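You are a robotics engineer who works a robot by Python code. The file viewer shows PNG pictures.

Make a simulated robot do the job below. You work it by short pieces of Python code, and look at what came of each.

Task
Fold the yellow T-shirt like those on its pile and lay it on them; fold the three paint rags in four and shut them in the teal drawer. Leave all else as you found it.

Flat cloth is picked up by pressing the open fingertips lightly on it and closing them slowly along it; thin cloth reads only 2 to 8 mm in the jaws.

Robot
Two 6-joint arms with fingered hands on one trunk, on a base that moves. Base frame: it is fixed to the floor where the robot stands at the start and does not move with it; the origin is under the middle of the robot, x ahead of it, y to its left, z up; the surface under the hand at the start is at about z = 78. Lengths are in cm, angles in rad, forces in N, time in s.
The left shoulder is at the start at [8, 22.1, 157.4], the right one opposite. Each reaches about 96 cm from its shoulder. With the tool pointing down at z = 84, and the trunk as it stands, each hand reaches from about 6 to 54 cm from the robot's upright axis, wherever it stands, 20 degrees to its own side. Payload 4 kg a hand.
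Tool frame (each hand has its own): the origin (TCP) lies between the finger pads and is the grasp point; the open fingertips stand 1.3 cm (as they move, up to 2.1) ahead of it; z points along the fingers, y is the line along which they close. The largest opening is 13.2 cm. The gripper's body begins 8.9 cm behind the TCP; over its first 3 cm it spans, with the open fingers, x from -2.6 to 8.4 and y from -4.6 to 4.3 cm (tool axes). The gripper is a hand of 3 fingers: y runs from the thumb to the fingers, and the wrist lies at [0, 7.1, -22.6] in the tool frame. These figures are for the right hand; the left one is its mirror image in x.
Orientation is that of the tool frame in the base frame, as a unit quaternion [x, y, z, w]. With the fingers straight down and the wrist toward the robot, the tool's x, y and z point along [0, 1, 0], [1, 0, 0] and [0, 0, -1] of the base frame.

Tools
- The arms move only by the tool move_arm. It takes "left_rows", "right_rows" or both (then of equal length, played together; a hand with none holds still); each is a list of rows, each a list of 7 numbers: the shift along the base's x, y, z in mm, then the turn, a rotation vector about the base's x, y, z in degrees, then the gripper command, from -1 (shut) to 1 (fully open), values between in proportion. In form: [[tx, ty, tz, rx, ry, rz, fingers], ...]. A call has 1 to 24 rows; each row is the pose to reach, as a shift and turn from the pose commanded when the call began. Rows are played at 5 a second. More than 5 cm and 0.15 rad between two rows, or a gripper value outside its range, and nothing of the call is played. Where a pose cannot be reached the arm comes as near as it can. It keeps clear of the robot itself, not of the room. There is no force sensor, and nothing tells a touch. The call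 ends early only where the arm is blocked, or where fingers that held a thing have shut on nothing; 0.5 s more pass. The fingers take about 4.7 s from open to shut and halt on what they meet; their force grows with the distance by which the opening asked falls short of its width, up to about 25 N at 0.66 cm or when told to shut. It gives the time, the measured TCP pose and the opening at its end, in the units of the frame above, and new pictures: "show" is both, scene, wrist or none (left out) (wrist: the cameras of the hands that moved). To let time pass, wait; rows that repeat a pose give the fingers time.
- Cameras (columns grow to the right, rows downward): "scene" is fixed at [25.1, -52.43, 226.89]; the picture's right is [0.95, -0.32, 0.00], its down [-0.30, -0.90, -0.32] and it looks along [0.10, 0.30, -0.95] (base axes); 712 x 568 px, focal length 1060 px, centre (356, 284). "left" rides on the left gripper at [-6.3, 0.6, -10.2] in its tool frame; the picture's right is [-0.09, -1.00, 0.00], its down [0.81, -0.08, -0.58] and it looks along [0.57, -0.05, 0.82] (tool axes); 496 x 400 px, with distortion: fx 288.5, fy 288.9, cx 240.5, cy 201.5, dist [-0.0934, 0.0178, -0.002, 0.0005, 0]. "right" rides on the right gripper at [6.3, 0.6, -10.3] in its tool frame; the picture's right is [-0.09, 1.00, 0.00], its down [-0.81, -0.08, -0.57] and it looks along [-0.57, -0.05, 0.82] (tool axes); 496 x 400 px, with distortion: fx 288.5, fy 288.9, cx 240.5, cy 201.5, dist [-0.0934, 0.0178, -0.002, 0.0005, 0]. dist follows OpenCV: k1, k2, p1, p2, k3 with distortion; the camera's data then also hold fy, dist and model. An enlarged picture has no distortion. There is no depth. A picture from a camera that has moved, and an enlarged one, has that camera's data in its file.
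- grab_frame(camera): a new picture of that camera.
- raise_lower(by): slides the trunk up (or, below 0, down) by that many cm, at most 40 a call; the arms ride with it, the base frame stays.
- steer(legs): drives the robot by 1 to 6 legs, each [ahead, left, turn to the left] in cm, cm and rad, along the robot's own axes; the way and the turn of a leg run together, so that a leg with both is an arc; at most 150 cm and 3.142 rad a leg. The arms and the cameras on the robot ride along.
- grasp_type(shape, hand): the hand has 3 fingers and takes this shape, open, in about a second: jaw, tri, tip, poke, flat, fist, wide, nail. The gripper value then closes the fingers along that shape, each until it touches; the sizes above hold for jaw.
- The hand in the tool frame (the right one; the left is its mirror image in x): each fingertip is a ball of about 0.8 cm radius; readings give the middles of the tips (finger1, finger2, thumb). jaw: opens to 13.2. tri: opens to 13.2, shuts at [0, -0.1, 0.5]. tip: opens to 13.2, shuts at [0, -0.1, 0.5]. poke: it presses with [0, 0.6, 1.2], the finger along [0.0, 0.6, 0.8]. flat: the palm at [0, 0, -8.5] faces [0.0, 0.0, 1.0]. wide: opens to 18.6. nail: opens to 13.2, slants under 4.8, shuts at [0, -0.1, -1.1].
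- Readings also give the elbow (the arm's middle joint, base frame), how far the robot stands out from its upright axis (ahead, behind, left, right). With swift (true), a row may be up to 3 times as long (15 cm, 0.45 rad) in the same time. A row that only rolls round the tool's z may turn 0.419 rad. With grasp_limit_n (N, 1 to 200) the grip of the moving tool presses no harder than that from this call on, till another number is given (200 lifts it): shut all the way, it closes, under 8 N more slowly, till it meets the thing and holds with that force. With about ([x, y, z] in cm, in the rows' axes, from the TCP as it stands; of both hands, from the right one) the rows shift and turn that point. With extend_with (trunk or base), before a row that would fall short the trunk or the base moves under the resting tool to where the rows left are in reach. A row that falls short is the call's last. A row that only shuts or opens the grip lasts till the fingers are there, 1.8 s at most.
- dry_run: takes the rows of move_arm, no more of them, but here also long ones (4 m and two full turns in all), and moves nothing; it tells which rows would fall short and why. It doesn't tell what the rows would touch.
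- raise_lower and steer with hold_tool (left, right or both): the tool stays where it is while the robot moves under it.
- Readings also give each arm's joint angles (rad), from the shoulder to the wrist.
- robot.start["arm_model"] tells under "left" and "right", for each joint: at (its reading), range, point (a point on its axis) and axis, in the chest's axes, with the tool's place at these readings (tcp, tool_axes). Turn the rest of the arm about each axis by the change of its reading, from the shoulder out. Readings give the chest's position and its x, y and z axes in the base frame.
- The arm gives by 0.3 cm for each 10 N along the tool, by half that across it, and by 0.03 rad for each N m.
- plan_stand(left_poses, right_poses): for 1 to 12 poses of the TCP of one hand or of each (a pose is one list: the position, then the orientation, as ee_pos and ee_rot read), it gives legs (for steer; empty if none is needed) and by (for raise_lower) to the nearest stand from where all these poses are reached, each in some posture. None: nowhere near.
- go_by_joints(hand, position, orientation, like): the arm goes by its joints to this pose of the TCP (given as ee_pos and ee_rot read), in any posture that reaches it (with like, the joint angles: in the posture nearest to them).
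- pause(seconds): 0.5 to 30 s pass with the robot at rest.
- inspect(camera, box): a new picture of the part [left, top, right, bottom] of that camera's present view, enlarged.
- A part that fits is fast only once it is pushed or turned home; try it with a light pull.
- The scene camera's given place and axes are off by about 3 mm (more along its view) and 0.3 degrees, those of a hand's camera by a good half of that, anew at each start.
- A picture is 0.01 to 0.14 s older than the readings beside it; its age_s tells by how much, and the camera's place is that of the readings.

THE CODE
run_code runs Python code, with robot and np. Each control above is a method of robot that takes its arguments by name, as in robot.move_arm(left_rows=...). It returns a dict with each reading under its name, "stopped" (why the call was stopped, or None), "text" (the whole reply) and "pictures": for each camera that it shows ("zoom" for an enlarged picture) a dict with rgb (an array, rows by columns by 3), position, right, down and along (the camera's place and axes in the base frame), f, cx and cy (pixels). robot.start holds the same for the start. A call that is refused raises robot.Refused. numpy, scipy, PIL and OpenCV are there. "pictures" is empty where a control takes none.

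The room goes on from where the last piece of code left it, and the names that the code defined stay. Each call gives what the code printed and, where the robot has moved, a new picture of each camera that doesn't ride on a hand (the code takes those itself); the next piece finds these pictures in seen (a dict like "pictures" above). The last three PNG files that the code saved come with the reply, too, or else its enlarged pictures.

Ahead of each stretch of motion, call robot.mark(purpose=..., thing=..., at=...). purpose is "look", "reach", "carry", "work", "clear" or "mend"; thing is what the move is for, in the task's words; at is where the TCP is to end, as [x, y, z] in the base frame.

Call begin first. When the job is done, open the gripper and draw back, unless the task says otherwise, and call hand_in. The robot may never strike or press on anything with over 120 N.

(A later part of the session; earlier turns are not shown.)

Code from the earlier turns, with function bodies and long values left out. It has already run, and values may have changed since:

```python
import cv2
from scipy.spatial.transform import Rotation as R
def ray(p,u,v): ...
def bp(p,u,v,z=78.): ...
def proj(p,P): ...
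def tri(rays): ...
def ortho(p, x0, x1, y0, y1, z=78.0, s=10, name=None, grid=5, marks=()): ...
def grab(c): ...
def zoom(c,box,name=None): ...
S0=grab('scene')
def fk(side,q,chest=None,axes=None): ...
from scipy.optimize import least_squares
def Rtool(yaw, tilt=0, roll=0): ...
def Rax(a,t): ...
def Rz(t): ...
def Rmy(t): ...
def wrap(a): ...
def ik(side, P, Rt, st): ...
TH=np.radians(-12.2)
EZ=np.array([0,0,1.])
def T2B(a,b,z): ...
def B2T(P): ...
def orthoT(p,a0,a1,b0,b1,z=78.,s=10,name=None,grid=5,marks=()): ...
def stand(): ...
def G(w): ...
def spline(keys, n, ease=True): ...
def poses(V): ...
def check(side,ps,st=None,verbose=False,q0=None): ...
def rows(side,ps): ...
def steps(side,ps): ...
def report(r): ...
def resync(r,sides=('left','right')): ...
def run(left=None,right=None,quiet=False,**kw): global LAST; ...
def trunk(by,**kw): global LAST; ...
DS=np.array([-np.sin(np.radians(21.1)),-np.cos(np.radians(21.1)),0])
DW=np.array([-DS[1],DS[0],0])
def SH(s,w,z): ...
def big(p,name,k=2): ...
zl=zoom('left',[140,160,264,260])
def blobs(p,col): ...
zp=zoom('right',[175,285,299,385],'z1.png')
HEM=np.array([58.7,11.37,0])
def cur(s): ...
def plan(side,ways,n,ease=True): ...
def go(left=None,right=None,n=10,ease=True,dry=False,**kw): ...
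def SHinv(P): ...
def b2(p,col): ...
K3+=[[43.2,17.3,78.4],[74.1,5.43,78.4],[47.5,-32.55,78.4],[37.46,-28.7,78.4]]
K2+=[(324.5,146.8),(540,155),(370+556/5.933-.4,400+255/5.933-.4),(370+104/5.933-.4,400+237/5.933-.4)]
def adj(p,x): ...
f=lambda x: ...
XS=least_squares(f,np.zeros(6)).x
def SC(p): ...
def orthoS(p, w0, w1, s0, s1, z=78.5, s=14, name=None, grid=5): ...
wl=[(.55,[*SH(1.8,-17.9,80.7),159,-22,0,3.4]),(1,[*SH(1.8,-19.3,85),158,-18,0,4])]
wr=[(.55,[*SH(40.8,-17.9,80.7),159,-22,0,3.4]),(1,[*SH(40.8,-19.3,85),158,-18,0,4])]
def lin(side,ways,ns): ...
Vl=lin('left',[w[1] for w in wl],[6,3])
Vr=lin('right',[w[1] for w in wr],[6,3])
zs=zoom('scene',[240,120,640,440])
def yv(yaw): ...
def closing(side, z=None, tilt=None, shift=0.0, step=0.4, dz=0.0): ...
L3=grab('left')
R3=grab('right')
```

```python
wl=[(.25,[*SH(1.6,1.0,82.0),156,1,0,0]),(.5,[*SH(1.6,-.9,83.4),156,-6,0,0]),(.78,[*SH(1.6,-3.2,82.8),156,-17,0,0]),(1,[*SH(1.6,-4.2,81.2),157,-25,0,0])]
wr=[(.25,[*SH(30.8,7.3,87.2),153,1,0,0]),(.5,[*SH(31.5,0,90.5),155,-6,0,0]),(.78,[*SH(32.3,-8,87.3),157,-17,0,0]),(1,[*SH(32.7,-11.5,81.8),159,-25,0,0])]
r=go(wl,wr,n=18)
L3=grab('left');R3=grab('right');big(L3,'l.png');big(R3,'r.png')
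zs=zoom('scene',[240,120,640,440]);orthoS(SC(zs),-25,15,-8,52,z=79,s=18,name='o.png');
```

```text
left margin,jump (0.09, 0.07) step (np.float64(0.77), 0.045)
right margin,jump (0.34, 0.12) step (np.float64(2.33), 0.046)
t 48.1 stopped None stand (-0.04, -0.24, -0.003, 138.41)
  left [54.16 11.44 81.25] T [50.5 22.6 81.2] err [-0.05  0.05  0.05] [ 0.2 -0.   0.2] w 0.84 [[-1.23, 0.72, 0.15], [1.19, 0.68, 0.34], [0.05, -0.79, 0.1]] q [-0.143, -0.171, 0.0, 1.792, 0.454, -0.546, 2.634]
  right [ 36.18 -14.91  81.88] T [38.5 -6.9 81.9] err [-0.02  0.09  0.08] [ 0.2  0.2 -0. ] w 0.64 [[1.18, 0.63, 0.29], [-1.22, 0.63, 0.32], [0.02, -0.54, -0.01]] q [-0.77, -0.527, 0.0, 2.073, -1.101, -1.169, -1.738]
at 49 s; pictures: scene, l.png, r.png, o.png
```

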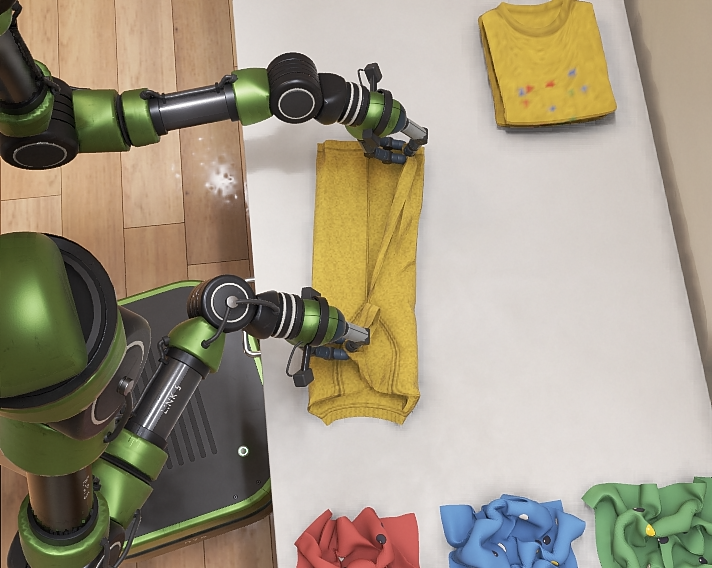

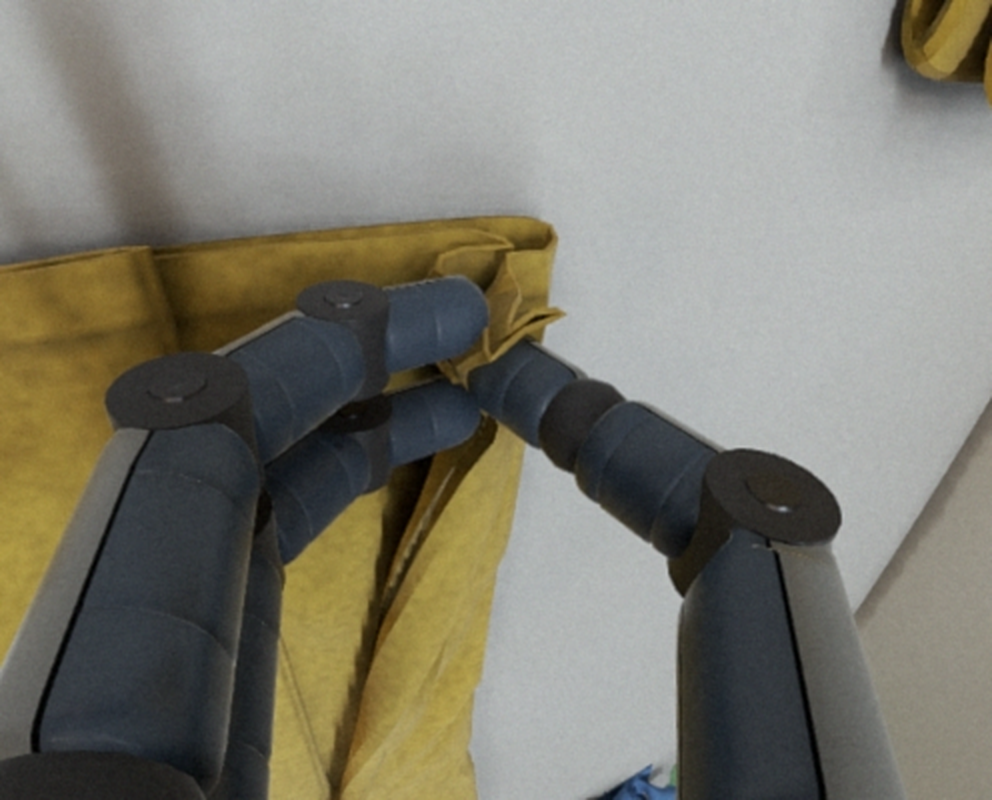

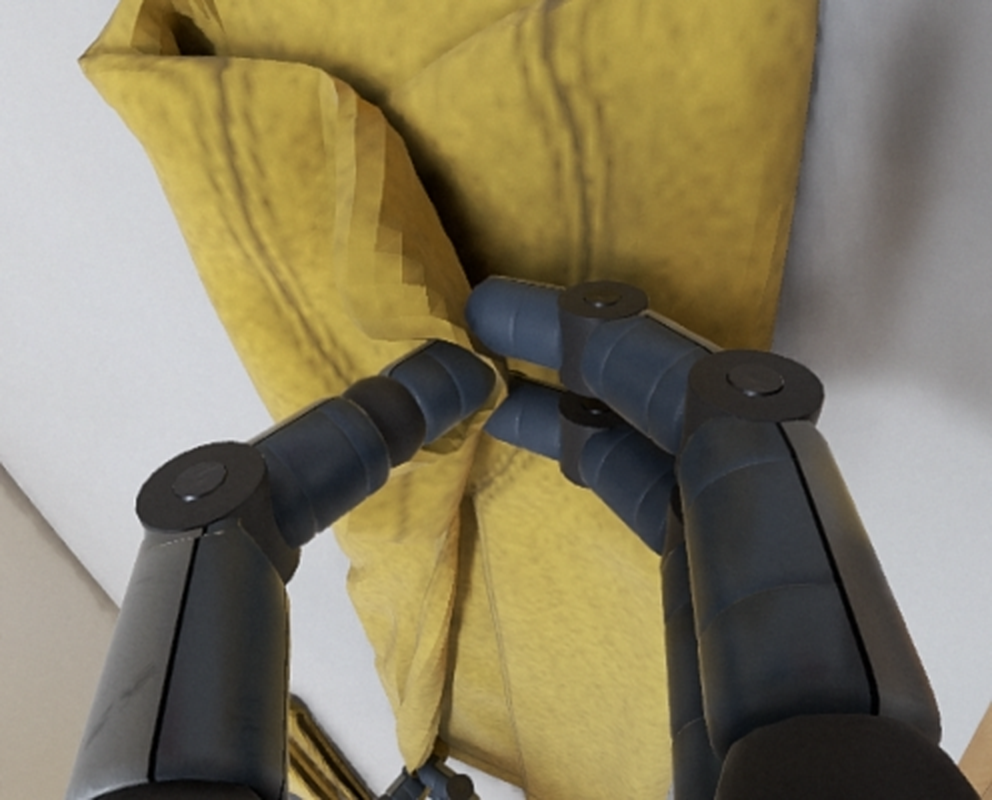

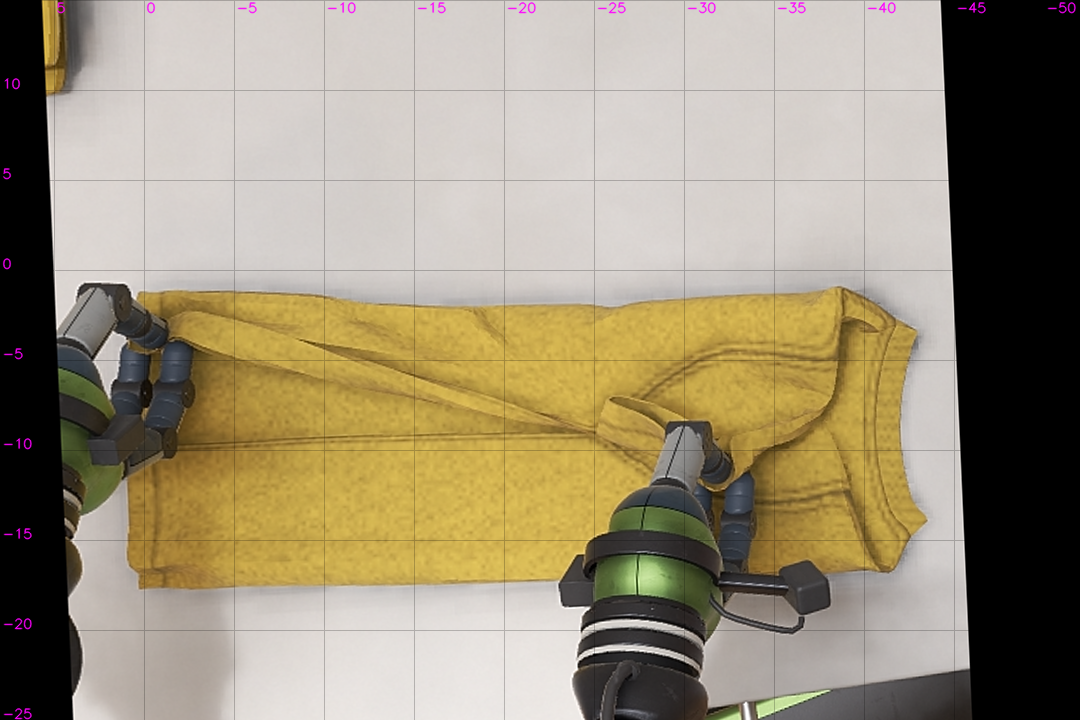

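```python
def s0px(u,v):return (460+(u+.5)/3.9444-.5,(v+.5)/3.9444-.5)
for n,a,b in[('blue low',(366,428),(226,124)),('red mid',(357,332),(244,162)),('blue up',(444,286),(194,188)),('blue L',(245,362),(316,148)),('fold near',(185,485),(345,78)),('fold far',(620,430),(63,143)),('sh near',(90,58),(436,253)),('sh far',(525,12),(180,293)),('low near',(145,495),(363,48))]:
    X,e=tri([ray(SC(S0),*s0px(*a)),ray(zp,*b)]);print(n,X.round(1),B2T(X).round(1),np.round(e,2))
zq=zoom('scene',[460,0,640,144]);orthoT(SC(zq),60,92,18,54,z=80.6,s=25,name='o.png');
```

```text
blue low [78.  11.  81.3] [73.9 27.2 81.3] [0.02 0.02]
red mid [79.3 15.1 81.1] [74.3 31.5 81.1] [0. 0.]
blue up [83.3 15.9 81.2] [78.1 33.1 81.2] [0.02 0.02]
blue L [74.4 15.  81.8] [69.6 30.3 81.8] [0.02 0.02]
fold near [70.5 11.2 80.8] [66.6 25.8 80.8] [0.07 0.07]
fold far [87.3  7.8 81.2] [83.7 26.1 81.2] [0.06 0.06]
sh near [73.7 29.8 81.5] [65.7 44.7 81.5] [0.01 0.01]
sh far [91.1 26.4 81.2] [83.5 45.  81.2] [0.01 0.01]
low near [69.7 12.3 78.5] [65.5 26.7 78.5] [0.01 0.01]
at 53 s; pictures: o.png
```

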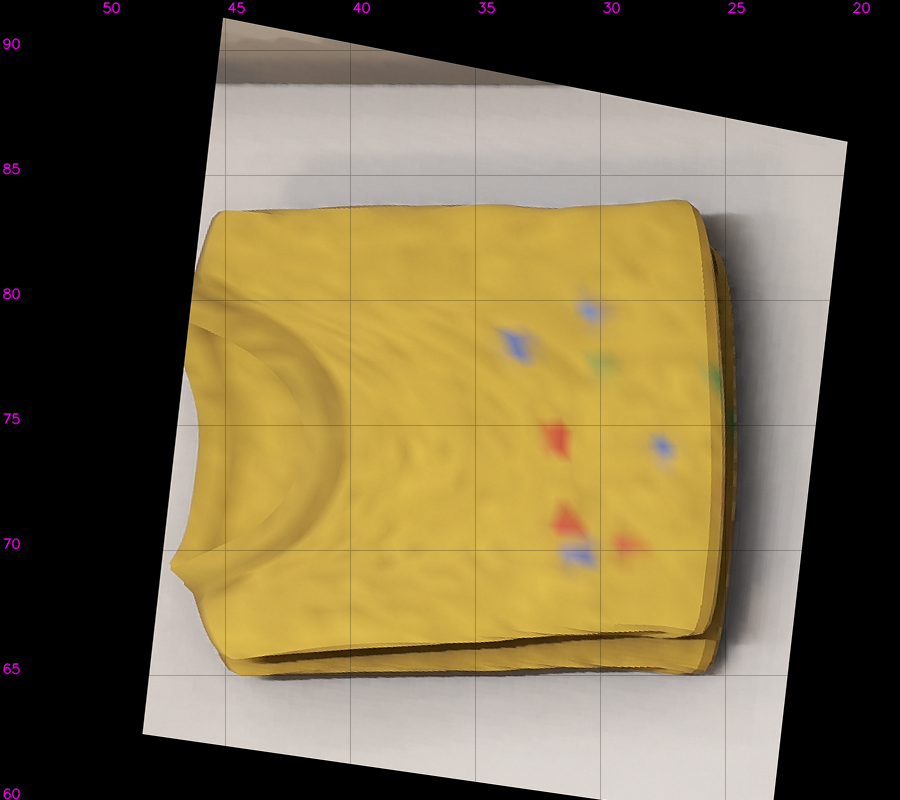

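```python
wl=[(.5,[*SH(1.6,-3.2,81.4),157,-22,0,0]),(1,[*SH(1.6,-2.7,80.9),157,-22,0,0])]
wr=[(.5,[*SH(32.7,-9.3,82.3),159,-22,0,0]),(1,[*SH(32.7,-8.3,81.5),159,-22,0,0])]
r=go(wl,wr,n=6)
L3=grab('left');R3=grab('right');big(L3,'l.png');big(R3,'r.png')
zs=zoom('scene',[240,120,640,440]);orthoS(SC(zs),-25,15,-8,52,z=79,s=18,name='o.png');
```

```text
left margin,jump (0.3, 0.04) step (np.float64(0.46), 0.028)
right margin,jump (0.48, 0.08) step (np.float64(1.03), 0.028)
t 58.7 stopped None stand (-0.04, -0.24, -0.003, 138.41)
  left [55.57 10.92 80.92] T [52.  22.4 80.9] err [-0.04  0.07  0.02] [0.1 0.1 0.2] w 0.84 [[-1.19, 0.67, 0.34], [1.19, 0.68, 0.34], [0.05, -0.79, 0.1]] q [-0.157, -0.108, 0.0, 1.747, 0.382, -0.606, 2.707]
  right [ 39.15 -16.09  81.6 ] T [41.7 -7.5 81.6] err [-0.03  0.06  0.1 ] [-0.   0.1 -0.2] w 0.62 [[1.18, 0.63, 0.29], [-1.22, 0.63, 0.32], [0.02, -0.54, -0.01]] q [-0.588, -0.473, 0.0, 2.056, -0.988, -1.044, -1.902]
at 60 s; pictures: scene, l.png, r.png, o.png
```

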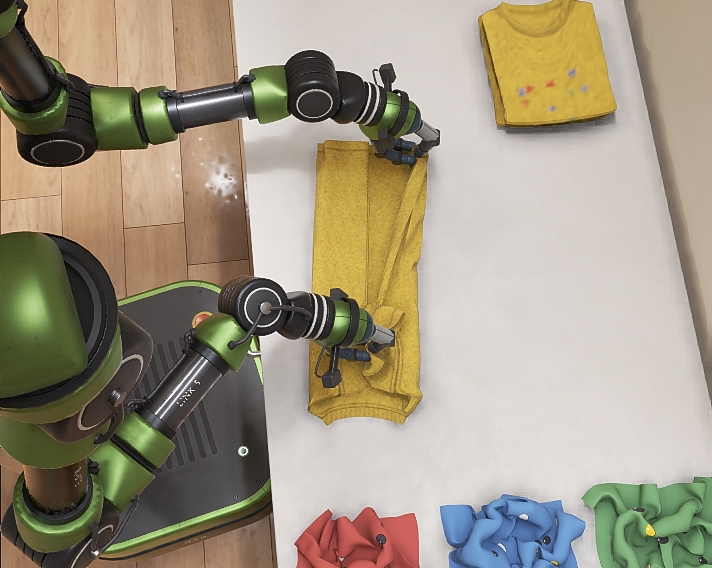

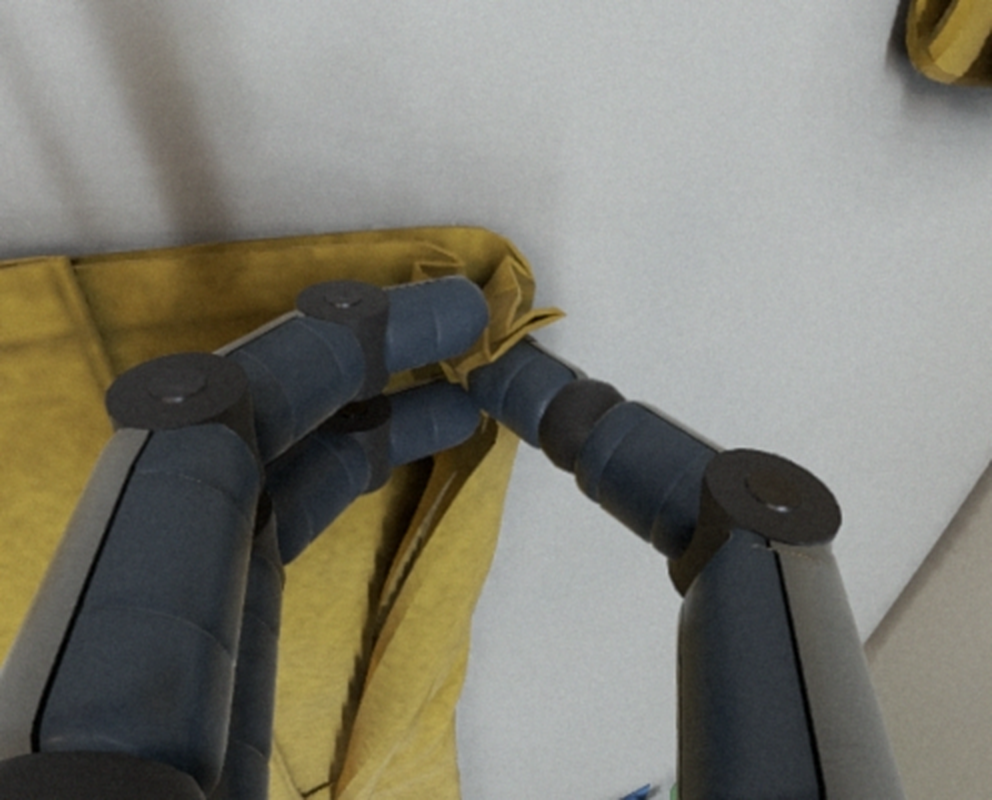

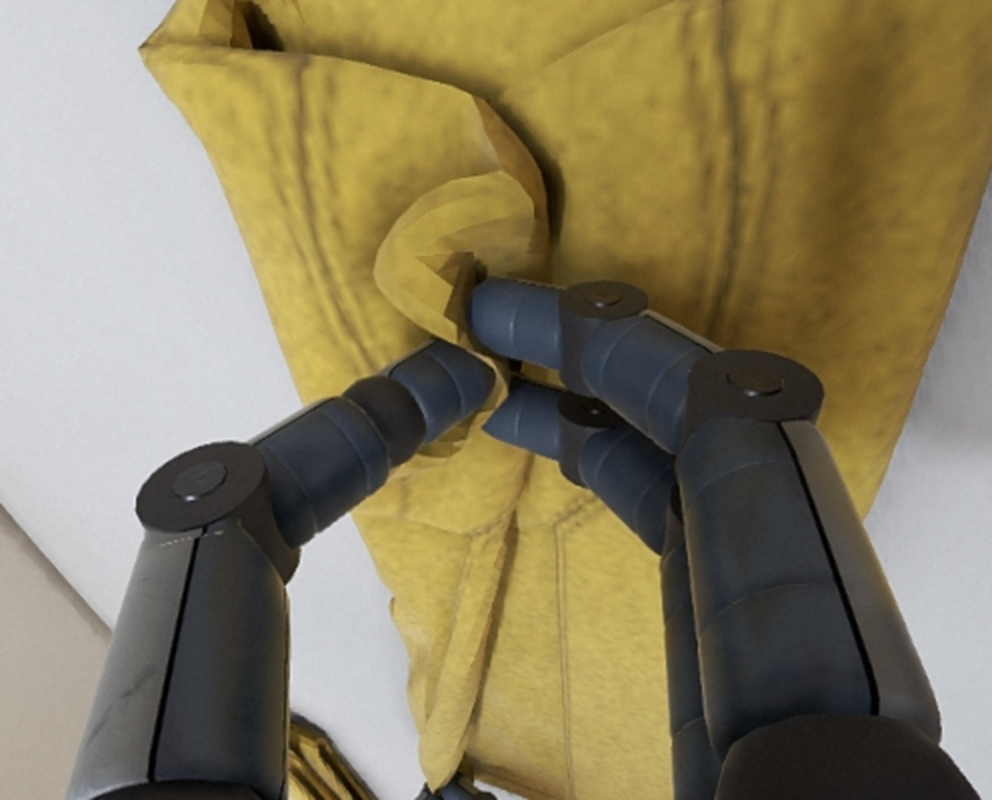

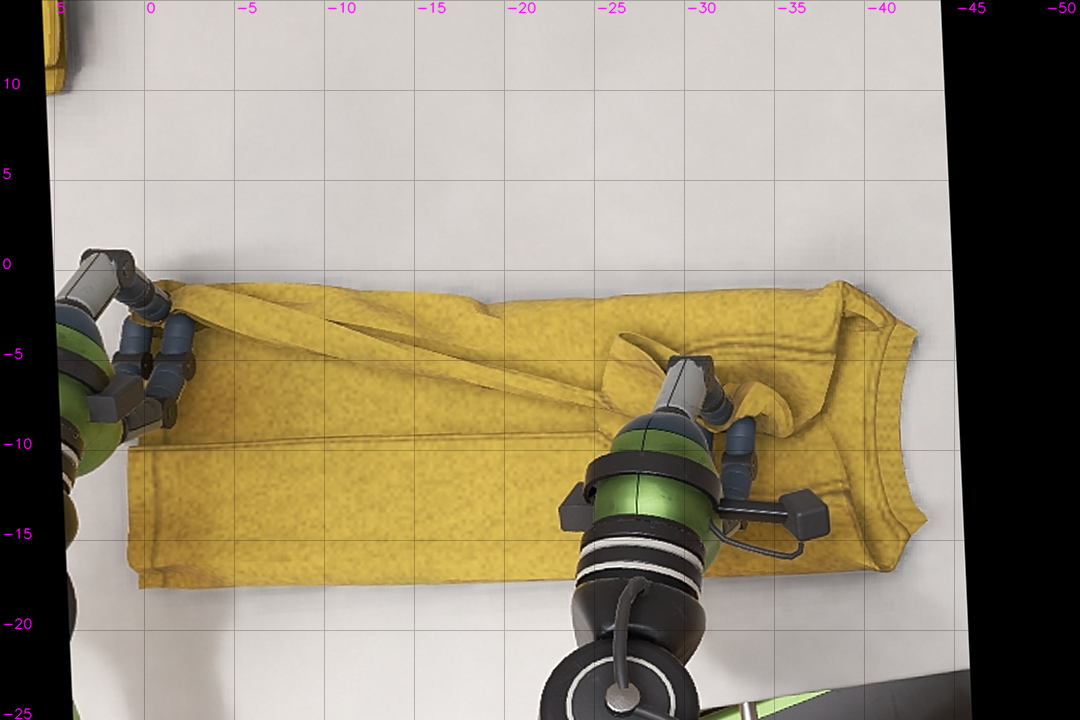

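```python
robot.mark(purpose='clear',thing='yellow T-shirt',at=[float(x) for x in SH(1.6,-10,85)])
Vl=lin('left',[[*SH(1.6,-3.9,81.0),157,-20,0,0],[*SH(1.6,-6.3,81.0),157,-8,0,3.4],[*SH(1.6,-9.3,81.2),155,-3,0,4],[*SH(1.2,-10.5,86),145,0,0,4]],[2,6,3,3])
Vr=lin('right',[[*SH(32.7,-10.8,81.9),159,-20,0,0],[*SH(32.7,-13.3,82.0),157,-8,0,3.4],[*SH(32.7,-17,82.2),155,-3,0,4],[*SH(34,-19.5,87),145,0,0,4]],[2,6,3,3])
r=go(Vl,Vr)
L3=grab('left');R3=grab('right');big(L3,'l.png');big(R3,'r.png')
zs=zoom('scene',[240,120,640,440]);orthoS(SC(zs),-25,15,-8,52,z=79,s=18,name='o.png');
```

```text
left margin,jump (0.16, 0.08) step (np.float64(1.65), 0.061)
right margin,jump (0.21, 0.09) step (np.float64(1.86), 0.061)
t 63.1 stopped None stand (-0.04, -0.24, -0.003, 138.41)
  left [48.39 14.09 86.03] T [44.3 24.  86. ] err [-0.08  0.06  0.03] [-0.1 -0.1  0.2] w 3.85 [[-1.17, 2.79, 0.53], [1.22, 2.79, 0.49], [0.02, -2.88, 0.51]] q [-0.113, -0.07, 0.0, 1.983, 0.325, -1.288, 2.656]
  right [ 28.2  -13.25  87.05] T [30.4 -7.  87. ] err [-0.07  0.08  0.05] [ 0.1 -0.1  0.2] w 3.94 [[1.19, 2.76, 0.46], [-1.19, 2.8, 0.56], [-0.02, -2.89, 0.41]] q [-0.733, -0.501, 0.0, 2.356, -0.679, -1.642, -1.927]
at 63 s; pictures: scene, l.png, r.png, o.png
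```

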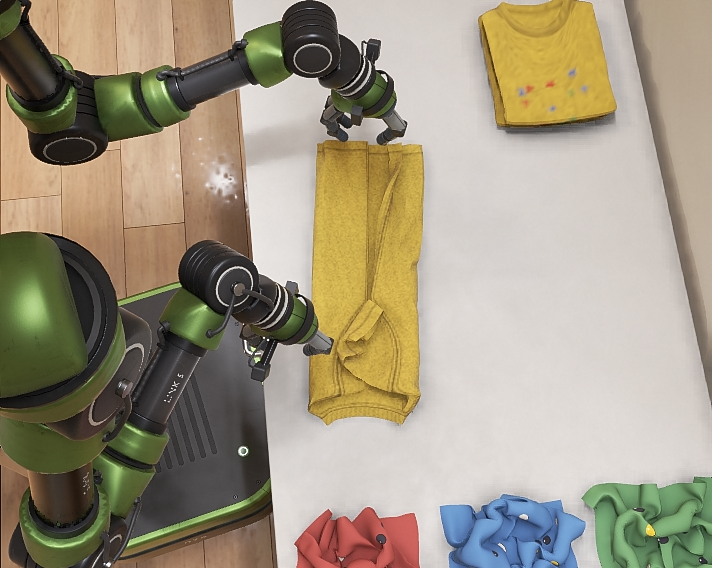

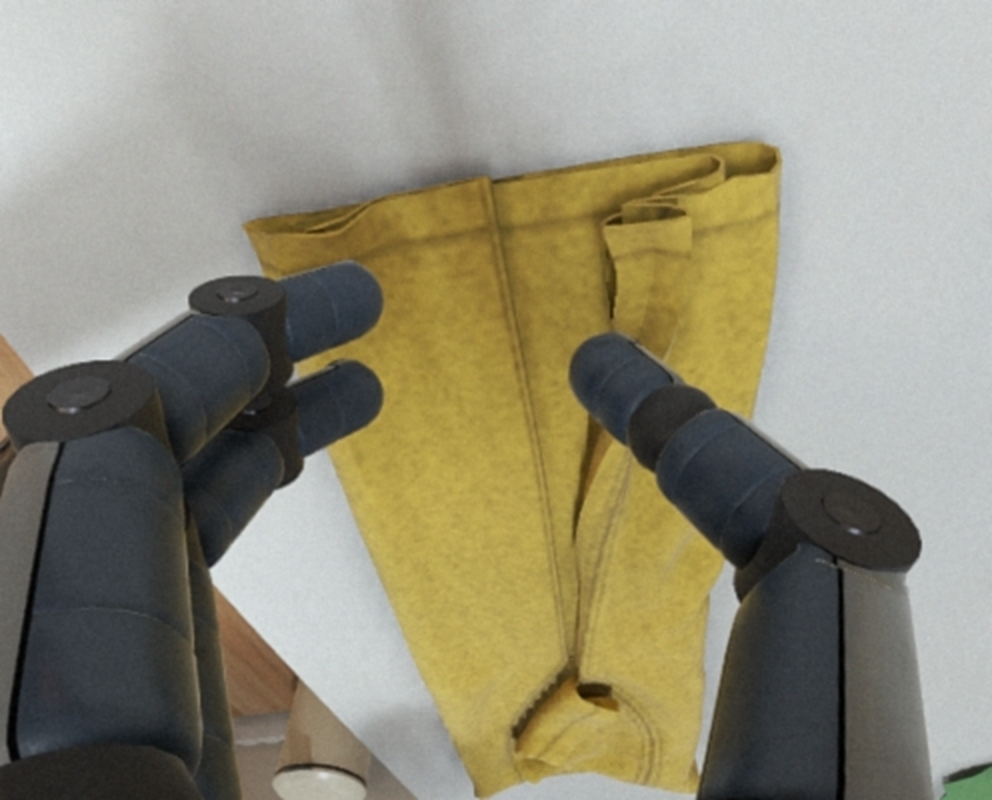

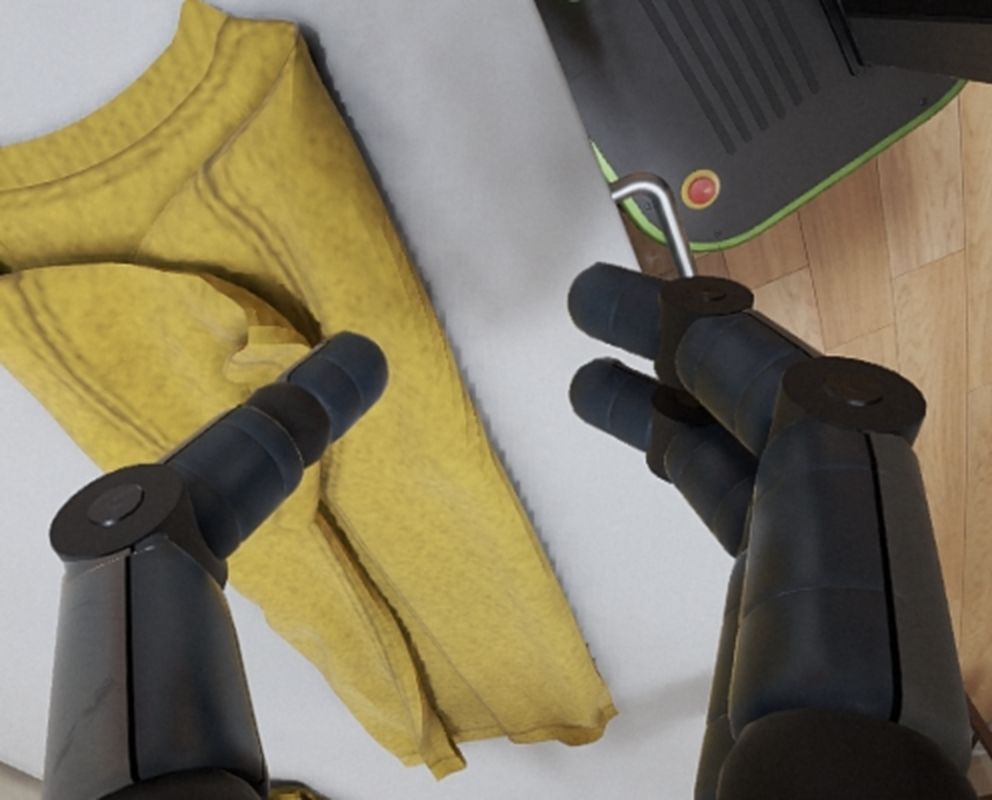

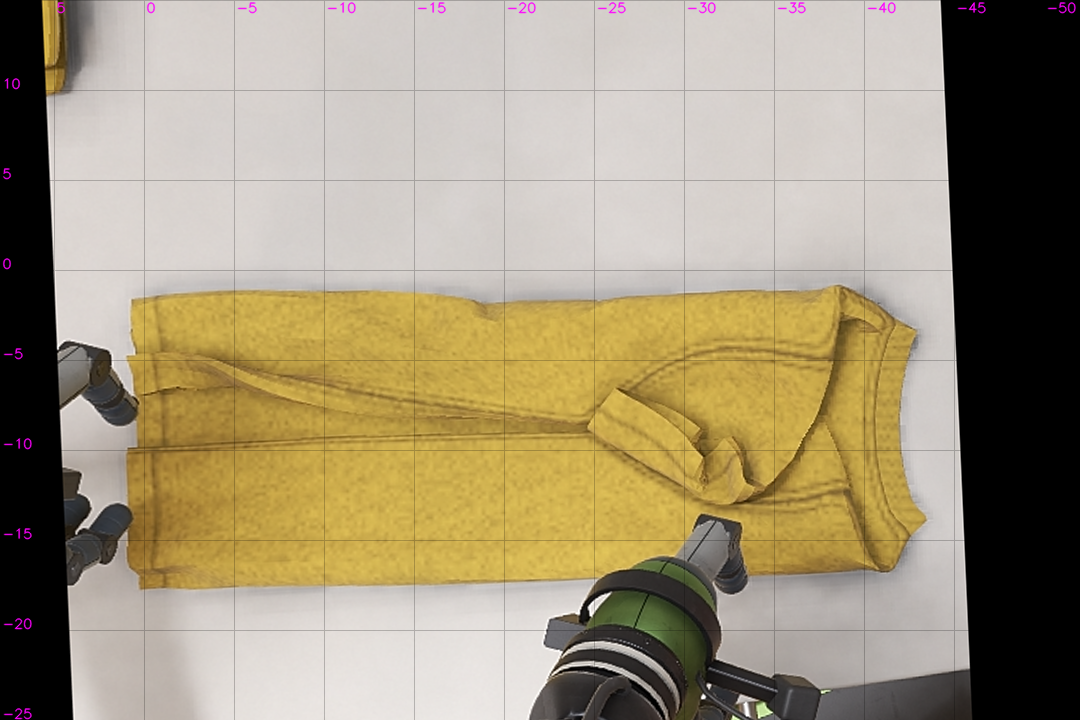

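```python
z1=zoom('scene',[310,285,430,381],'z1.png');z2=zoom('left',[230,315,336,400],'z2.png');z3=zoom('right',[60,120,185,220],'z3.png')
```

```text
at 63 s; pictures: z1.png, z2.png, z3.png
```

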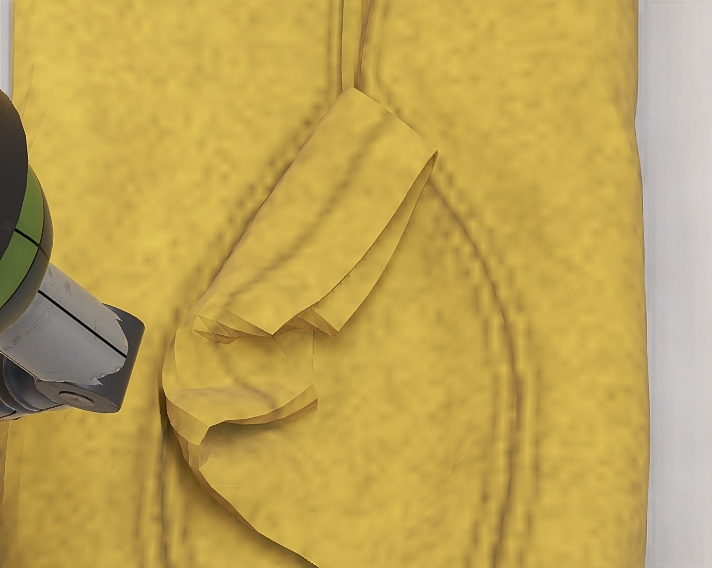

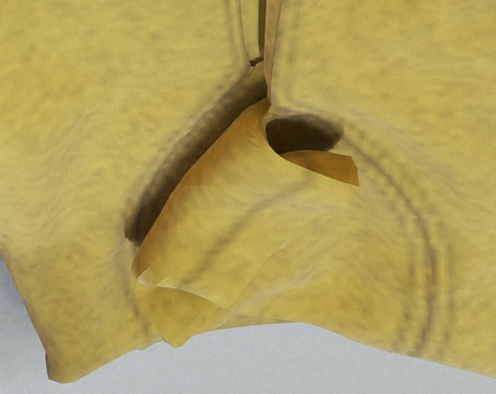

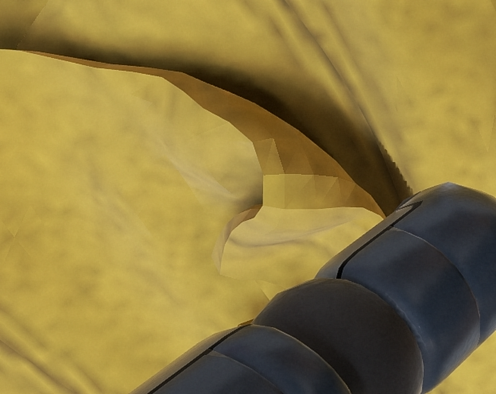

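```python
q1=SC(z1)
for n,a,b in[('cuff corner',(437,152),(359,186)),('cuff lower',(338,333),None),('top kink',(272,334),(226,310)),('tip',(317,402),(180,347)),('armpit',(354,88),(266,98))]:
    if b: X,e=tri([ray(q1,*a),ray(z2,*b)]);print(n,SHinv(X),np.round(e,2))
X,e=tri([ray(q1,317,402),ray(z3,220,272)]);print(SHinv(X),e)
X,e=tri([ray(q1,208,428),ray(z3,263,205)]);print(SHinv(X),e)
```

```text
cuff corner [26.95 -6.62 81.16] [0.08 0.08]
top kink [ 31.88 -10.41  81.84] [0.07 0.07]
tip [ 33.49 -10.55  82.07] [1.36 1.36]
armpit [24.96 -8.69 79.78] [0.07 0.07]
[32.75 -9.26 79.9 ] [0.2449257784122915, 0.244925778412297]
[ 34.1  -11.78  81.39] [0.04154467879159938, 0.04154467879159118]
at 63 s; pictures: none, as the robot has not moved
```

```python
def at_tip(tipP,tip,yaw,tilt,roll,w):
    return [*(np.array(tipP)-Rtool(yaw,tilt,roll)@np.array(tip)),yaw,tilt,roll,w]
TH4=[0,-2.89,.41]
robot.mark(purpose='reach',thing='yellow T-shirt',at=[float(x) for x in SH(31,-8.5,82)])
wr=[(.6,at_tip(SH(32.8,-7.5,85.5),TH4,140,15,0,4)),(1,at_tip(SH(32.3,-5.7,80.6),TH4,138,22,0,4))]
wl=[(1,[*SH(1.5,-9.8,85.5),105,0,0,4])]
r=go(wl,wr,n=9)
robot.mark(purpose='work',thing='yellow T-shirt',at=[float(x) for x in SH(28,-18,82)])
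wr=[(.65,at_tip(SH(29.8,-12.3,80.6),TH4,138,22,0,4)),(1,at_tip(SH(28.8,-15.3,80.7),TH4,138,22,0,4))]
wl=[(1,[*SH(1.5,-9.4,84),69,1,0,4])]
r=go(wl,wr,n=10)
L3=grab('left');R3=grab('right');big(L3,'l.png');big(R3,'r.png')
zs=zoom('scene',[240,120,640,440]);orthoS(SC(zs),-25,15,-8,52,z=79,s=18,name='o.png');
```

```text
left margin,jump (0.38, 0.1) step (np.float64(0.13), 0.1)
right margin,jump (0.22, 0.13) step (np.float64(2.67), 0.069)
t 66.2 stopped None stand (-0.04, -0.24, -0.003, 138.41)
  left [48.88 13.53 85.54] T [44.9 23.6 85.5] err [-0.14  0.03  0.04] [ 0.1 -0.1  0.1] w 3.85 [[-1.17, 2.79, 0.53], [1.22, 2.79, 0.49], [0.02, -2.88, 0.51]] q [-0.045, 0.038, 0.0, 1.852, 0.66, -1.625, 2.004]
  right [ 39.77 -14.98  82.16] T [42.  -6.2 82.2] err [-0.11  0.04  0.1 ] [-0.1  0.3 -0.1] w 3.94 [[1.19, 2.76, 0.46], [-1.19, 2.8, 0.56], [-0.02, -2.89, 0.41]] q [-0.175, -0.112, 0.0, 1.941, -0.248, -1.634, -2.272]
left margin,jump (0.04, 0.06) step (np.float64(0.19), 0.079)
right margin,jump (0.31, 0.04) step (np.float64(1.42), 0)
t 68.8 stopped None stand (-0.04, -0.24, -0.003, 138.41)
  left [49.3  13.46 84.08] T [45.3 23.6 84.1] err [-0.09  0.11  0.08] [-0.1 -0.   0.1] w 3.85 [[-1.17, 2.79, 0.53], [1.22, 2.79, 0.49], [0.02, -2.88, 0.51]] q [-0.054, 0.154, 0.0, 1.67, 0.705, -1.96, 1.491]
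  right [32.03 -8.24 82.27] T [33.  -1.3 82.3] err [-0.15  0.06  0.11] [-0.   0.2 -0.1] w 3.94 [[1.19, 2.76, 0.46], [-1.19, 2.8, 0.56], [-0.02, -2.89, 0.41]] q [-0.461, -0.255, 0.0, 2.073, -0.293, -1.698, -2.002]
at 69 s; pictures: scene, l.png, r.png, o.png
```

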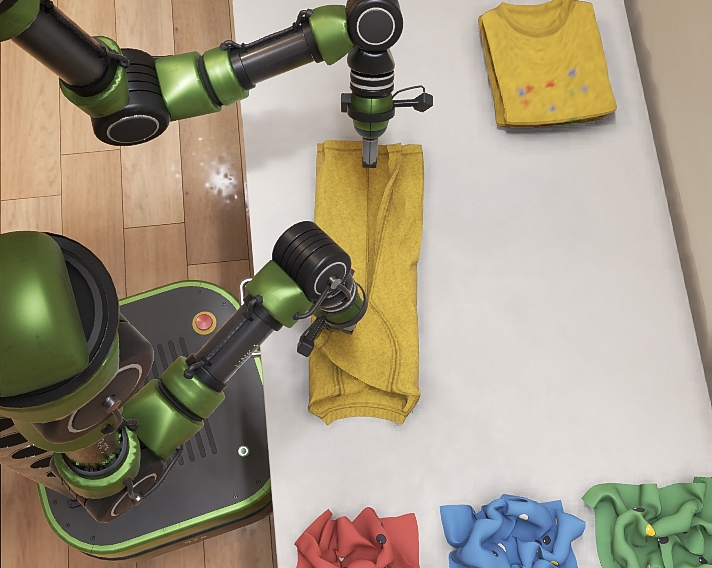

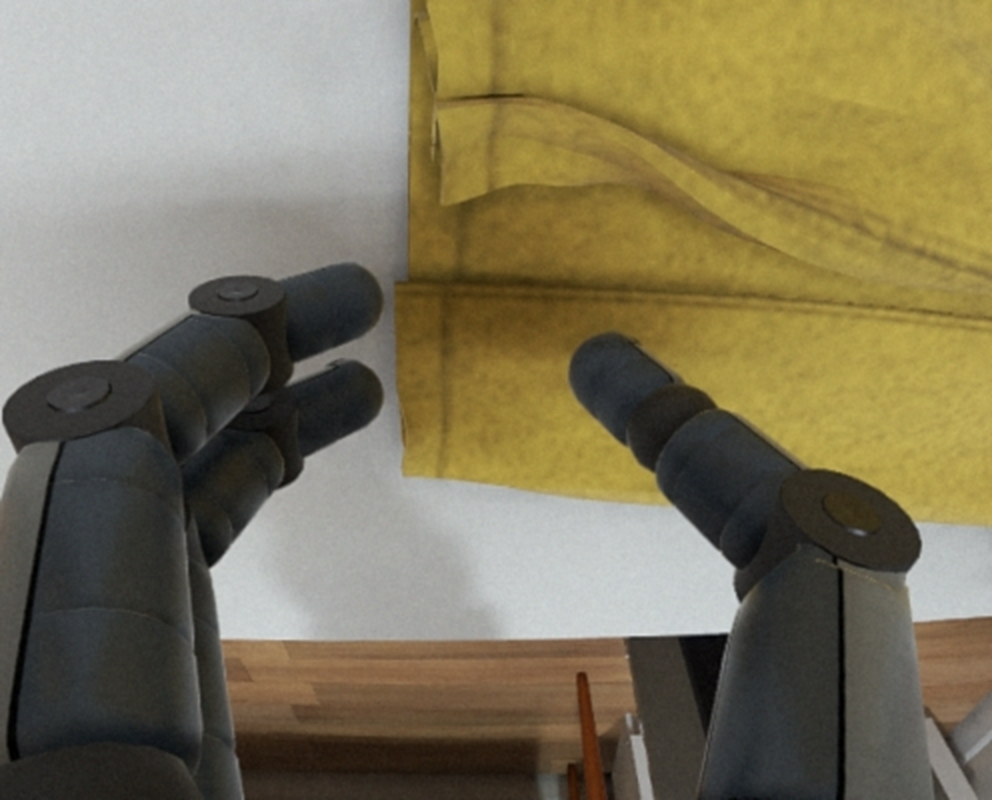

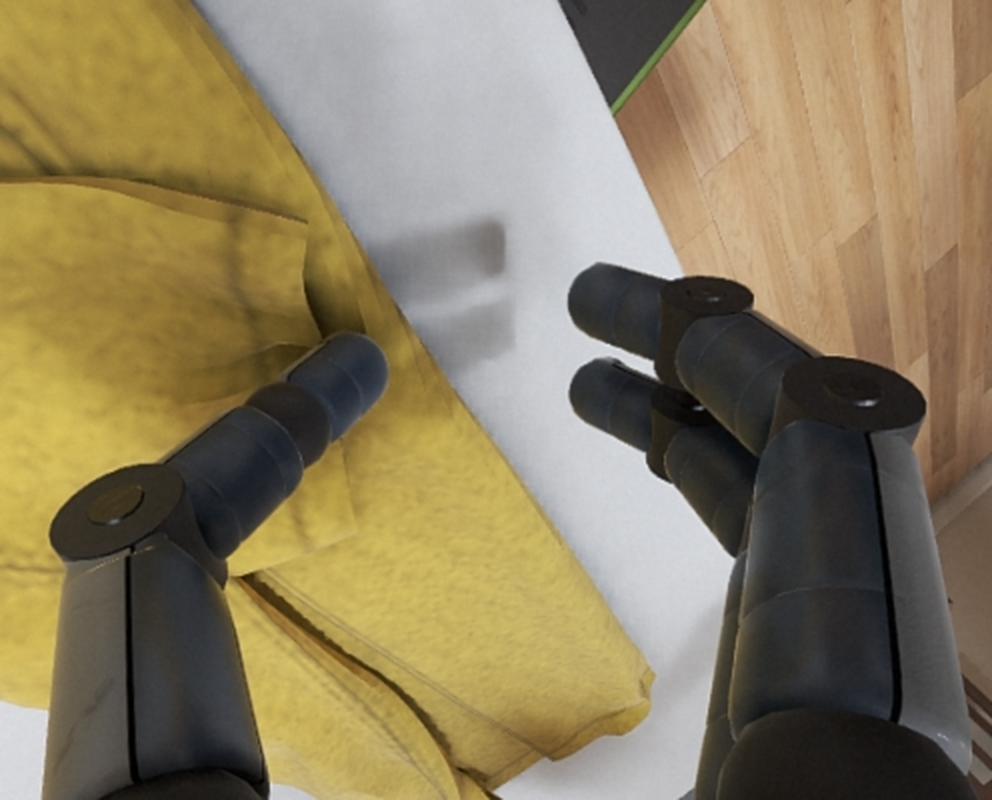

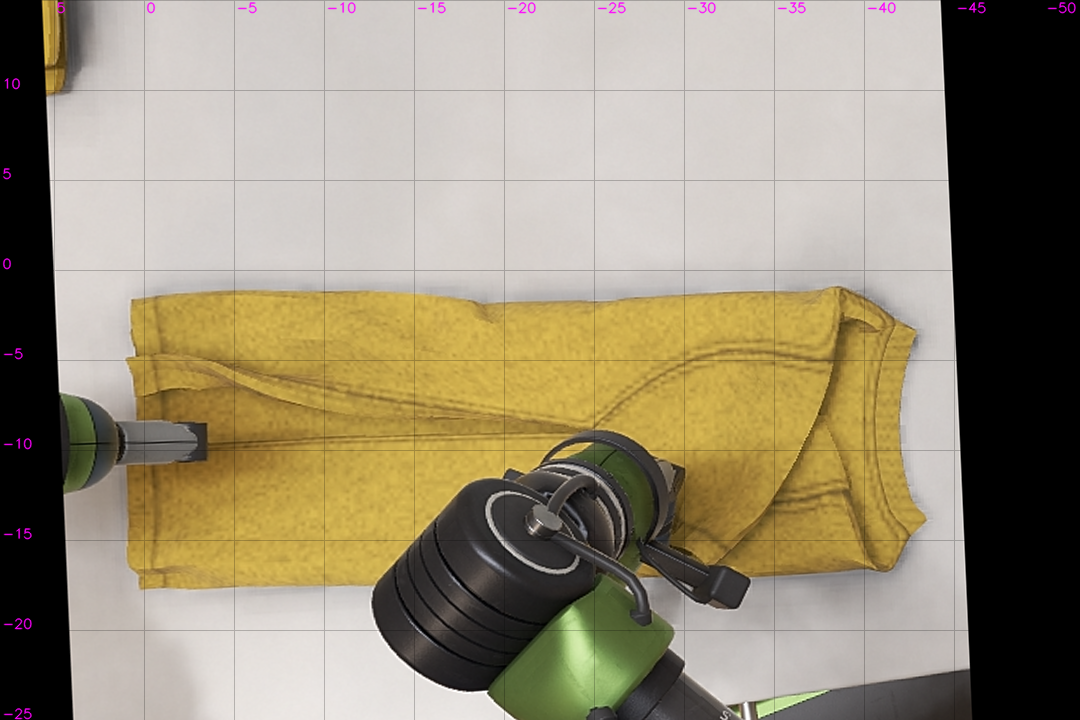

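```python
wr=[(.35,[25,-22,89,112,10,0,4]),(1,[7,-52,86,62,0,0,4])]
V=go(None,wr,n=16,dry=True)
def fold_arc(s0,s1,w,h,yaw,tilts,z0=79.4,z1=82):
    c=(s0+s1)/2;rr=(s1-s0)/2;out=[]
    for t,tl in zip((0,.2,.5,.8,1),tilts):
        a=np.pi*t;out.append((t,[*SH(c-rr*np.cos(a),w,z0+(z1-z0)*t+h*np.sin(a)**.9),yaw,tl,0,0]))
    return out
for cz in(138.4,143):
  for yaw in (69,74):
    k=fold_arc(1,39,-9.2,16,yaw,(0,8,20,35,45))
    print(cz,yaw,check('left',poses(spline(k,22)),(0,-.2,0,cz),q0=False))
for st in[(*T2B(0,18,0)[:2],TH,cz) for cz in(120,125,130,135)]+[(*T2B(4,18,0)[:2],TH,cz) for cz in(125,130,135,138)]+[(*T2B(0,24,0)[:2],TH,cz) for cz in(120,125,130)]:
    k=[(0,[*T2B(75,46.5,106),78,0,0,0]),(.9,[*T2B(75,29,87),78,25,0,0]),(1,[*T2B(75,26,84.5),78,35,0,0])]
    print(np.round(st,1),check('left',poses(spline(k,22)),st,q0=False))
```

```text
right margin,jump (0.03, 0.25) step (np.float64(4.2), 0.104)
138.4 69 (-0.07, 0.16, array([-1.14959257,  0.63648357,  0.        ,  0.82549156, -0.06470932,
       -1.52654829,  2.35882172]))
138.4 74 (-0.04, 0.17, array([-1.13779808,  0.66692563,  0.        ,  0.77159546, -0.05972254,
       -1.50780027,  2.43516872]))
143 69 (0.04, 0.21, array([-1.14959257,  0.72285745,  0.        ,  0.52741078, -0.0668181 ,
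       -1.31529552,  2.3728659 ]))
143 74 (0.08, 0.24, array([-1.13779808,  0.78395583,  0.        ,  0.40998925, -0.06253355,
       -1.26367631,  2.4503317 ]))
[  3.8  17.6  -0.2 120. ] (-0.09, 0.14, array([-0.30720662,  1.16200984,  0.        ,  0.47587473,  0.07933179,
       -1.61224651,  1.88579937]))
[  3.8  17.6  -0.2 125. ] (-9.0, 0.14, array([-0.25419449,  1.07858981,  0.        ,  0.55425938,  0.17666912,
       -1.58555312,  1.83528433]))
[  3.8  17.6  -0.2 130. ] (-9.0, 0.11, array([-0.20934871,  1.04050779,  0.        ,  0.52942433,  0.25223226,
       -1.51607971,  1.77658703]))
[  3.8  17.6  -0.2 135. ] (-9.0, 0.17, array([-0.17666207,  1.06508863,  0.        ,  0.36994839,  0.30169289,
       -1.38781686,  1.70270115]))
[  7.7  16.7  -0.2 125. ] (-0.17, 0.1, array([-0.32540134,  0.91895538,  0.        ,  0.81522399,  0.07952226,
       -1.70680569,  1.91155533]))
[  7.7  16.7  -0.2 130. ] (-0.12, 0.12, array([-0.32540134,  0.92413095,  0.        ,  0.65968453,  0.07879395,
       -1.55691087,  1.89965418]))
[  7.7  16.7  -0.2 135. ] (-0.06, 0.21, array([-0.32540134,  1.04650663,  0.        ,  0.26530192,  0.08210592,
       -1.28577258,  1.87761605]))
[  7.7  16.7  -0.2 138. ] (-9.0, 0.2, array([-0.26958767,  0.92538781,  0.        ,  0.47575535,  0.18013512,
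       -1.35478221,  1.80925393]))
[  5.1  23.5  -0.2 120. ] (-9.0, 0.23, array([-0.33612619,  1.23245441,  0.        ,  0.3855733 ,  0.17221957,
       -1.55675112,  1.91327913]))
[  5.1  23.5  -0.2 125. ] (-9.0, 0.14, array([-0.29332674,  1.13839401,  0.        ,  0.47750554,  0.24639944,
       -1.53989924,  1.86937409]))
[  5.1  23.5  -0.2 130. ] (-9.0, 0.16, array([-0.26194539,  1.11134999,  0.        ,  0.42390569,  0.2925446 ,
       -1.45877382,  1.81449739]))
at 69 s; pictures: none, as the robot has not moved
```

```python
robot.mark(purpose='reach',thing='yellow T-shirt',at=[float(x) for x in SH(2.1,-9.1,79.4)])
wl=[(.75,[*SH(2.1,-9.1,81),70,1,0,3.8]),(1,[*SH(2.1,-9.1,79.4),70,1,0,3.8])]
r=go(wl,wr,n=16)
L3=grab('left');R5=grab('right');big(L3,'l.png');big(R5,'r.png')
zs=zoom('scene',[240,120,640,440]);orthoS(SC(zs),-25,15,-8,52,z=79,s=18,name='o.png');
```

```text
left margin,jump (0.05, 0.01) step (np.float64(0.48), 0.003)
right margin,jump (0.03, 0.25) step (np.float64(4.2), 0.104)
t 71.2 stopped None stand (-0.04, -0.24, -0.003, 138.41)
  left [49.33 12.75 81.95] T [45.5 22.9 82. ] err [-0.12  0.06  2.55] [ 0.1  0.1 -0. ] w 3.76 [[-1.24, 2.72, 0.56], [1.2, 2.71, 0.49], [0.02, -2.88, 0.51]] q [-0.07, 0.15, 0.0, 1.613, 0.693, -1.895, 1.477]
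  right [ 21.15 -28.5   89.05] T [ 26.7 -23.4  89. ] err [14.15 23.5   3.05] [ 7.1 -0.9 38.3] w 3.94 [[1.19, 2.76, 0.46], [-1.19, 2.8, 0.56], [-0.02, -2.89, 0.41]] q [0.176, -0.709, 0.0, 2.532, -0.536, -1.599, -2.005]
at 71 s; pictures: scene, l.png, r.png, o.png
```

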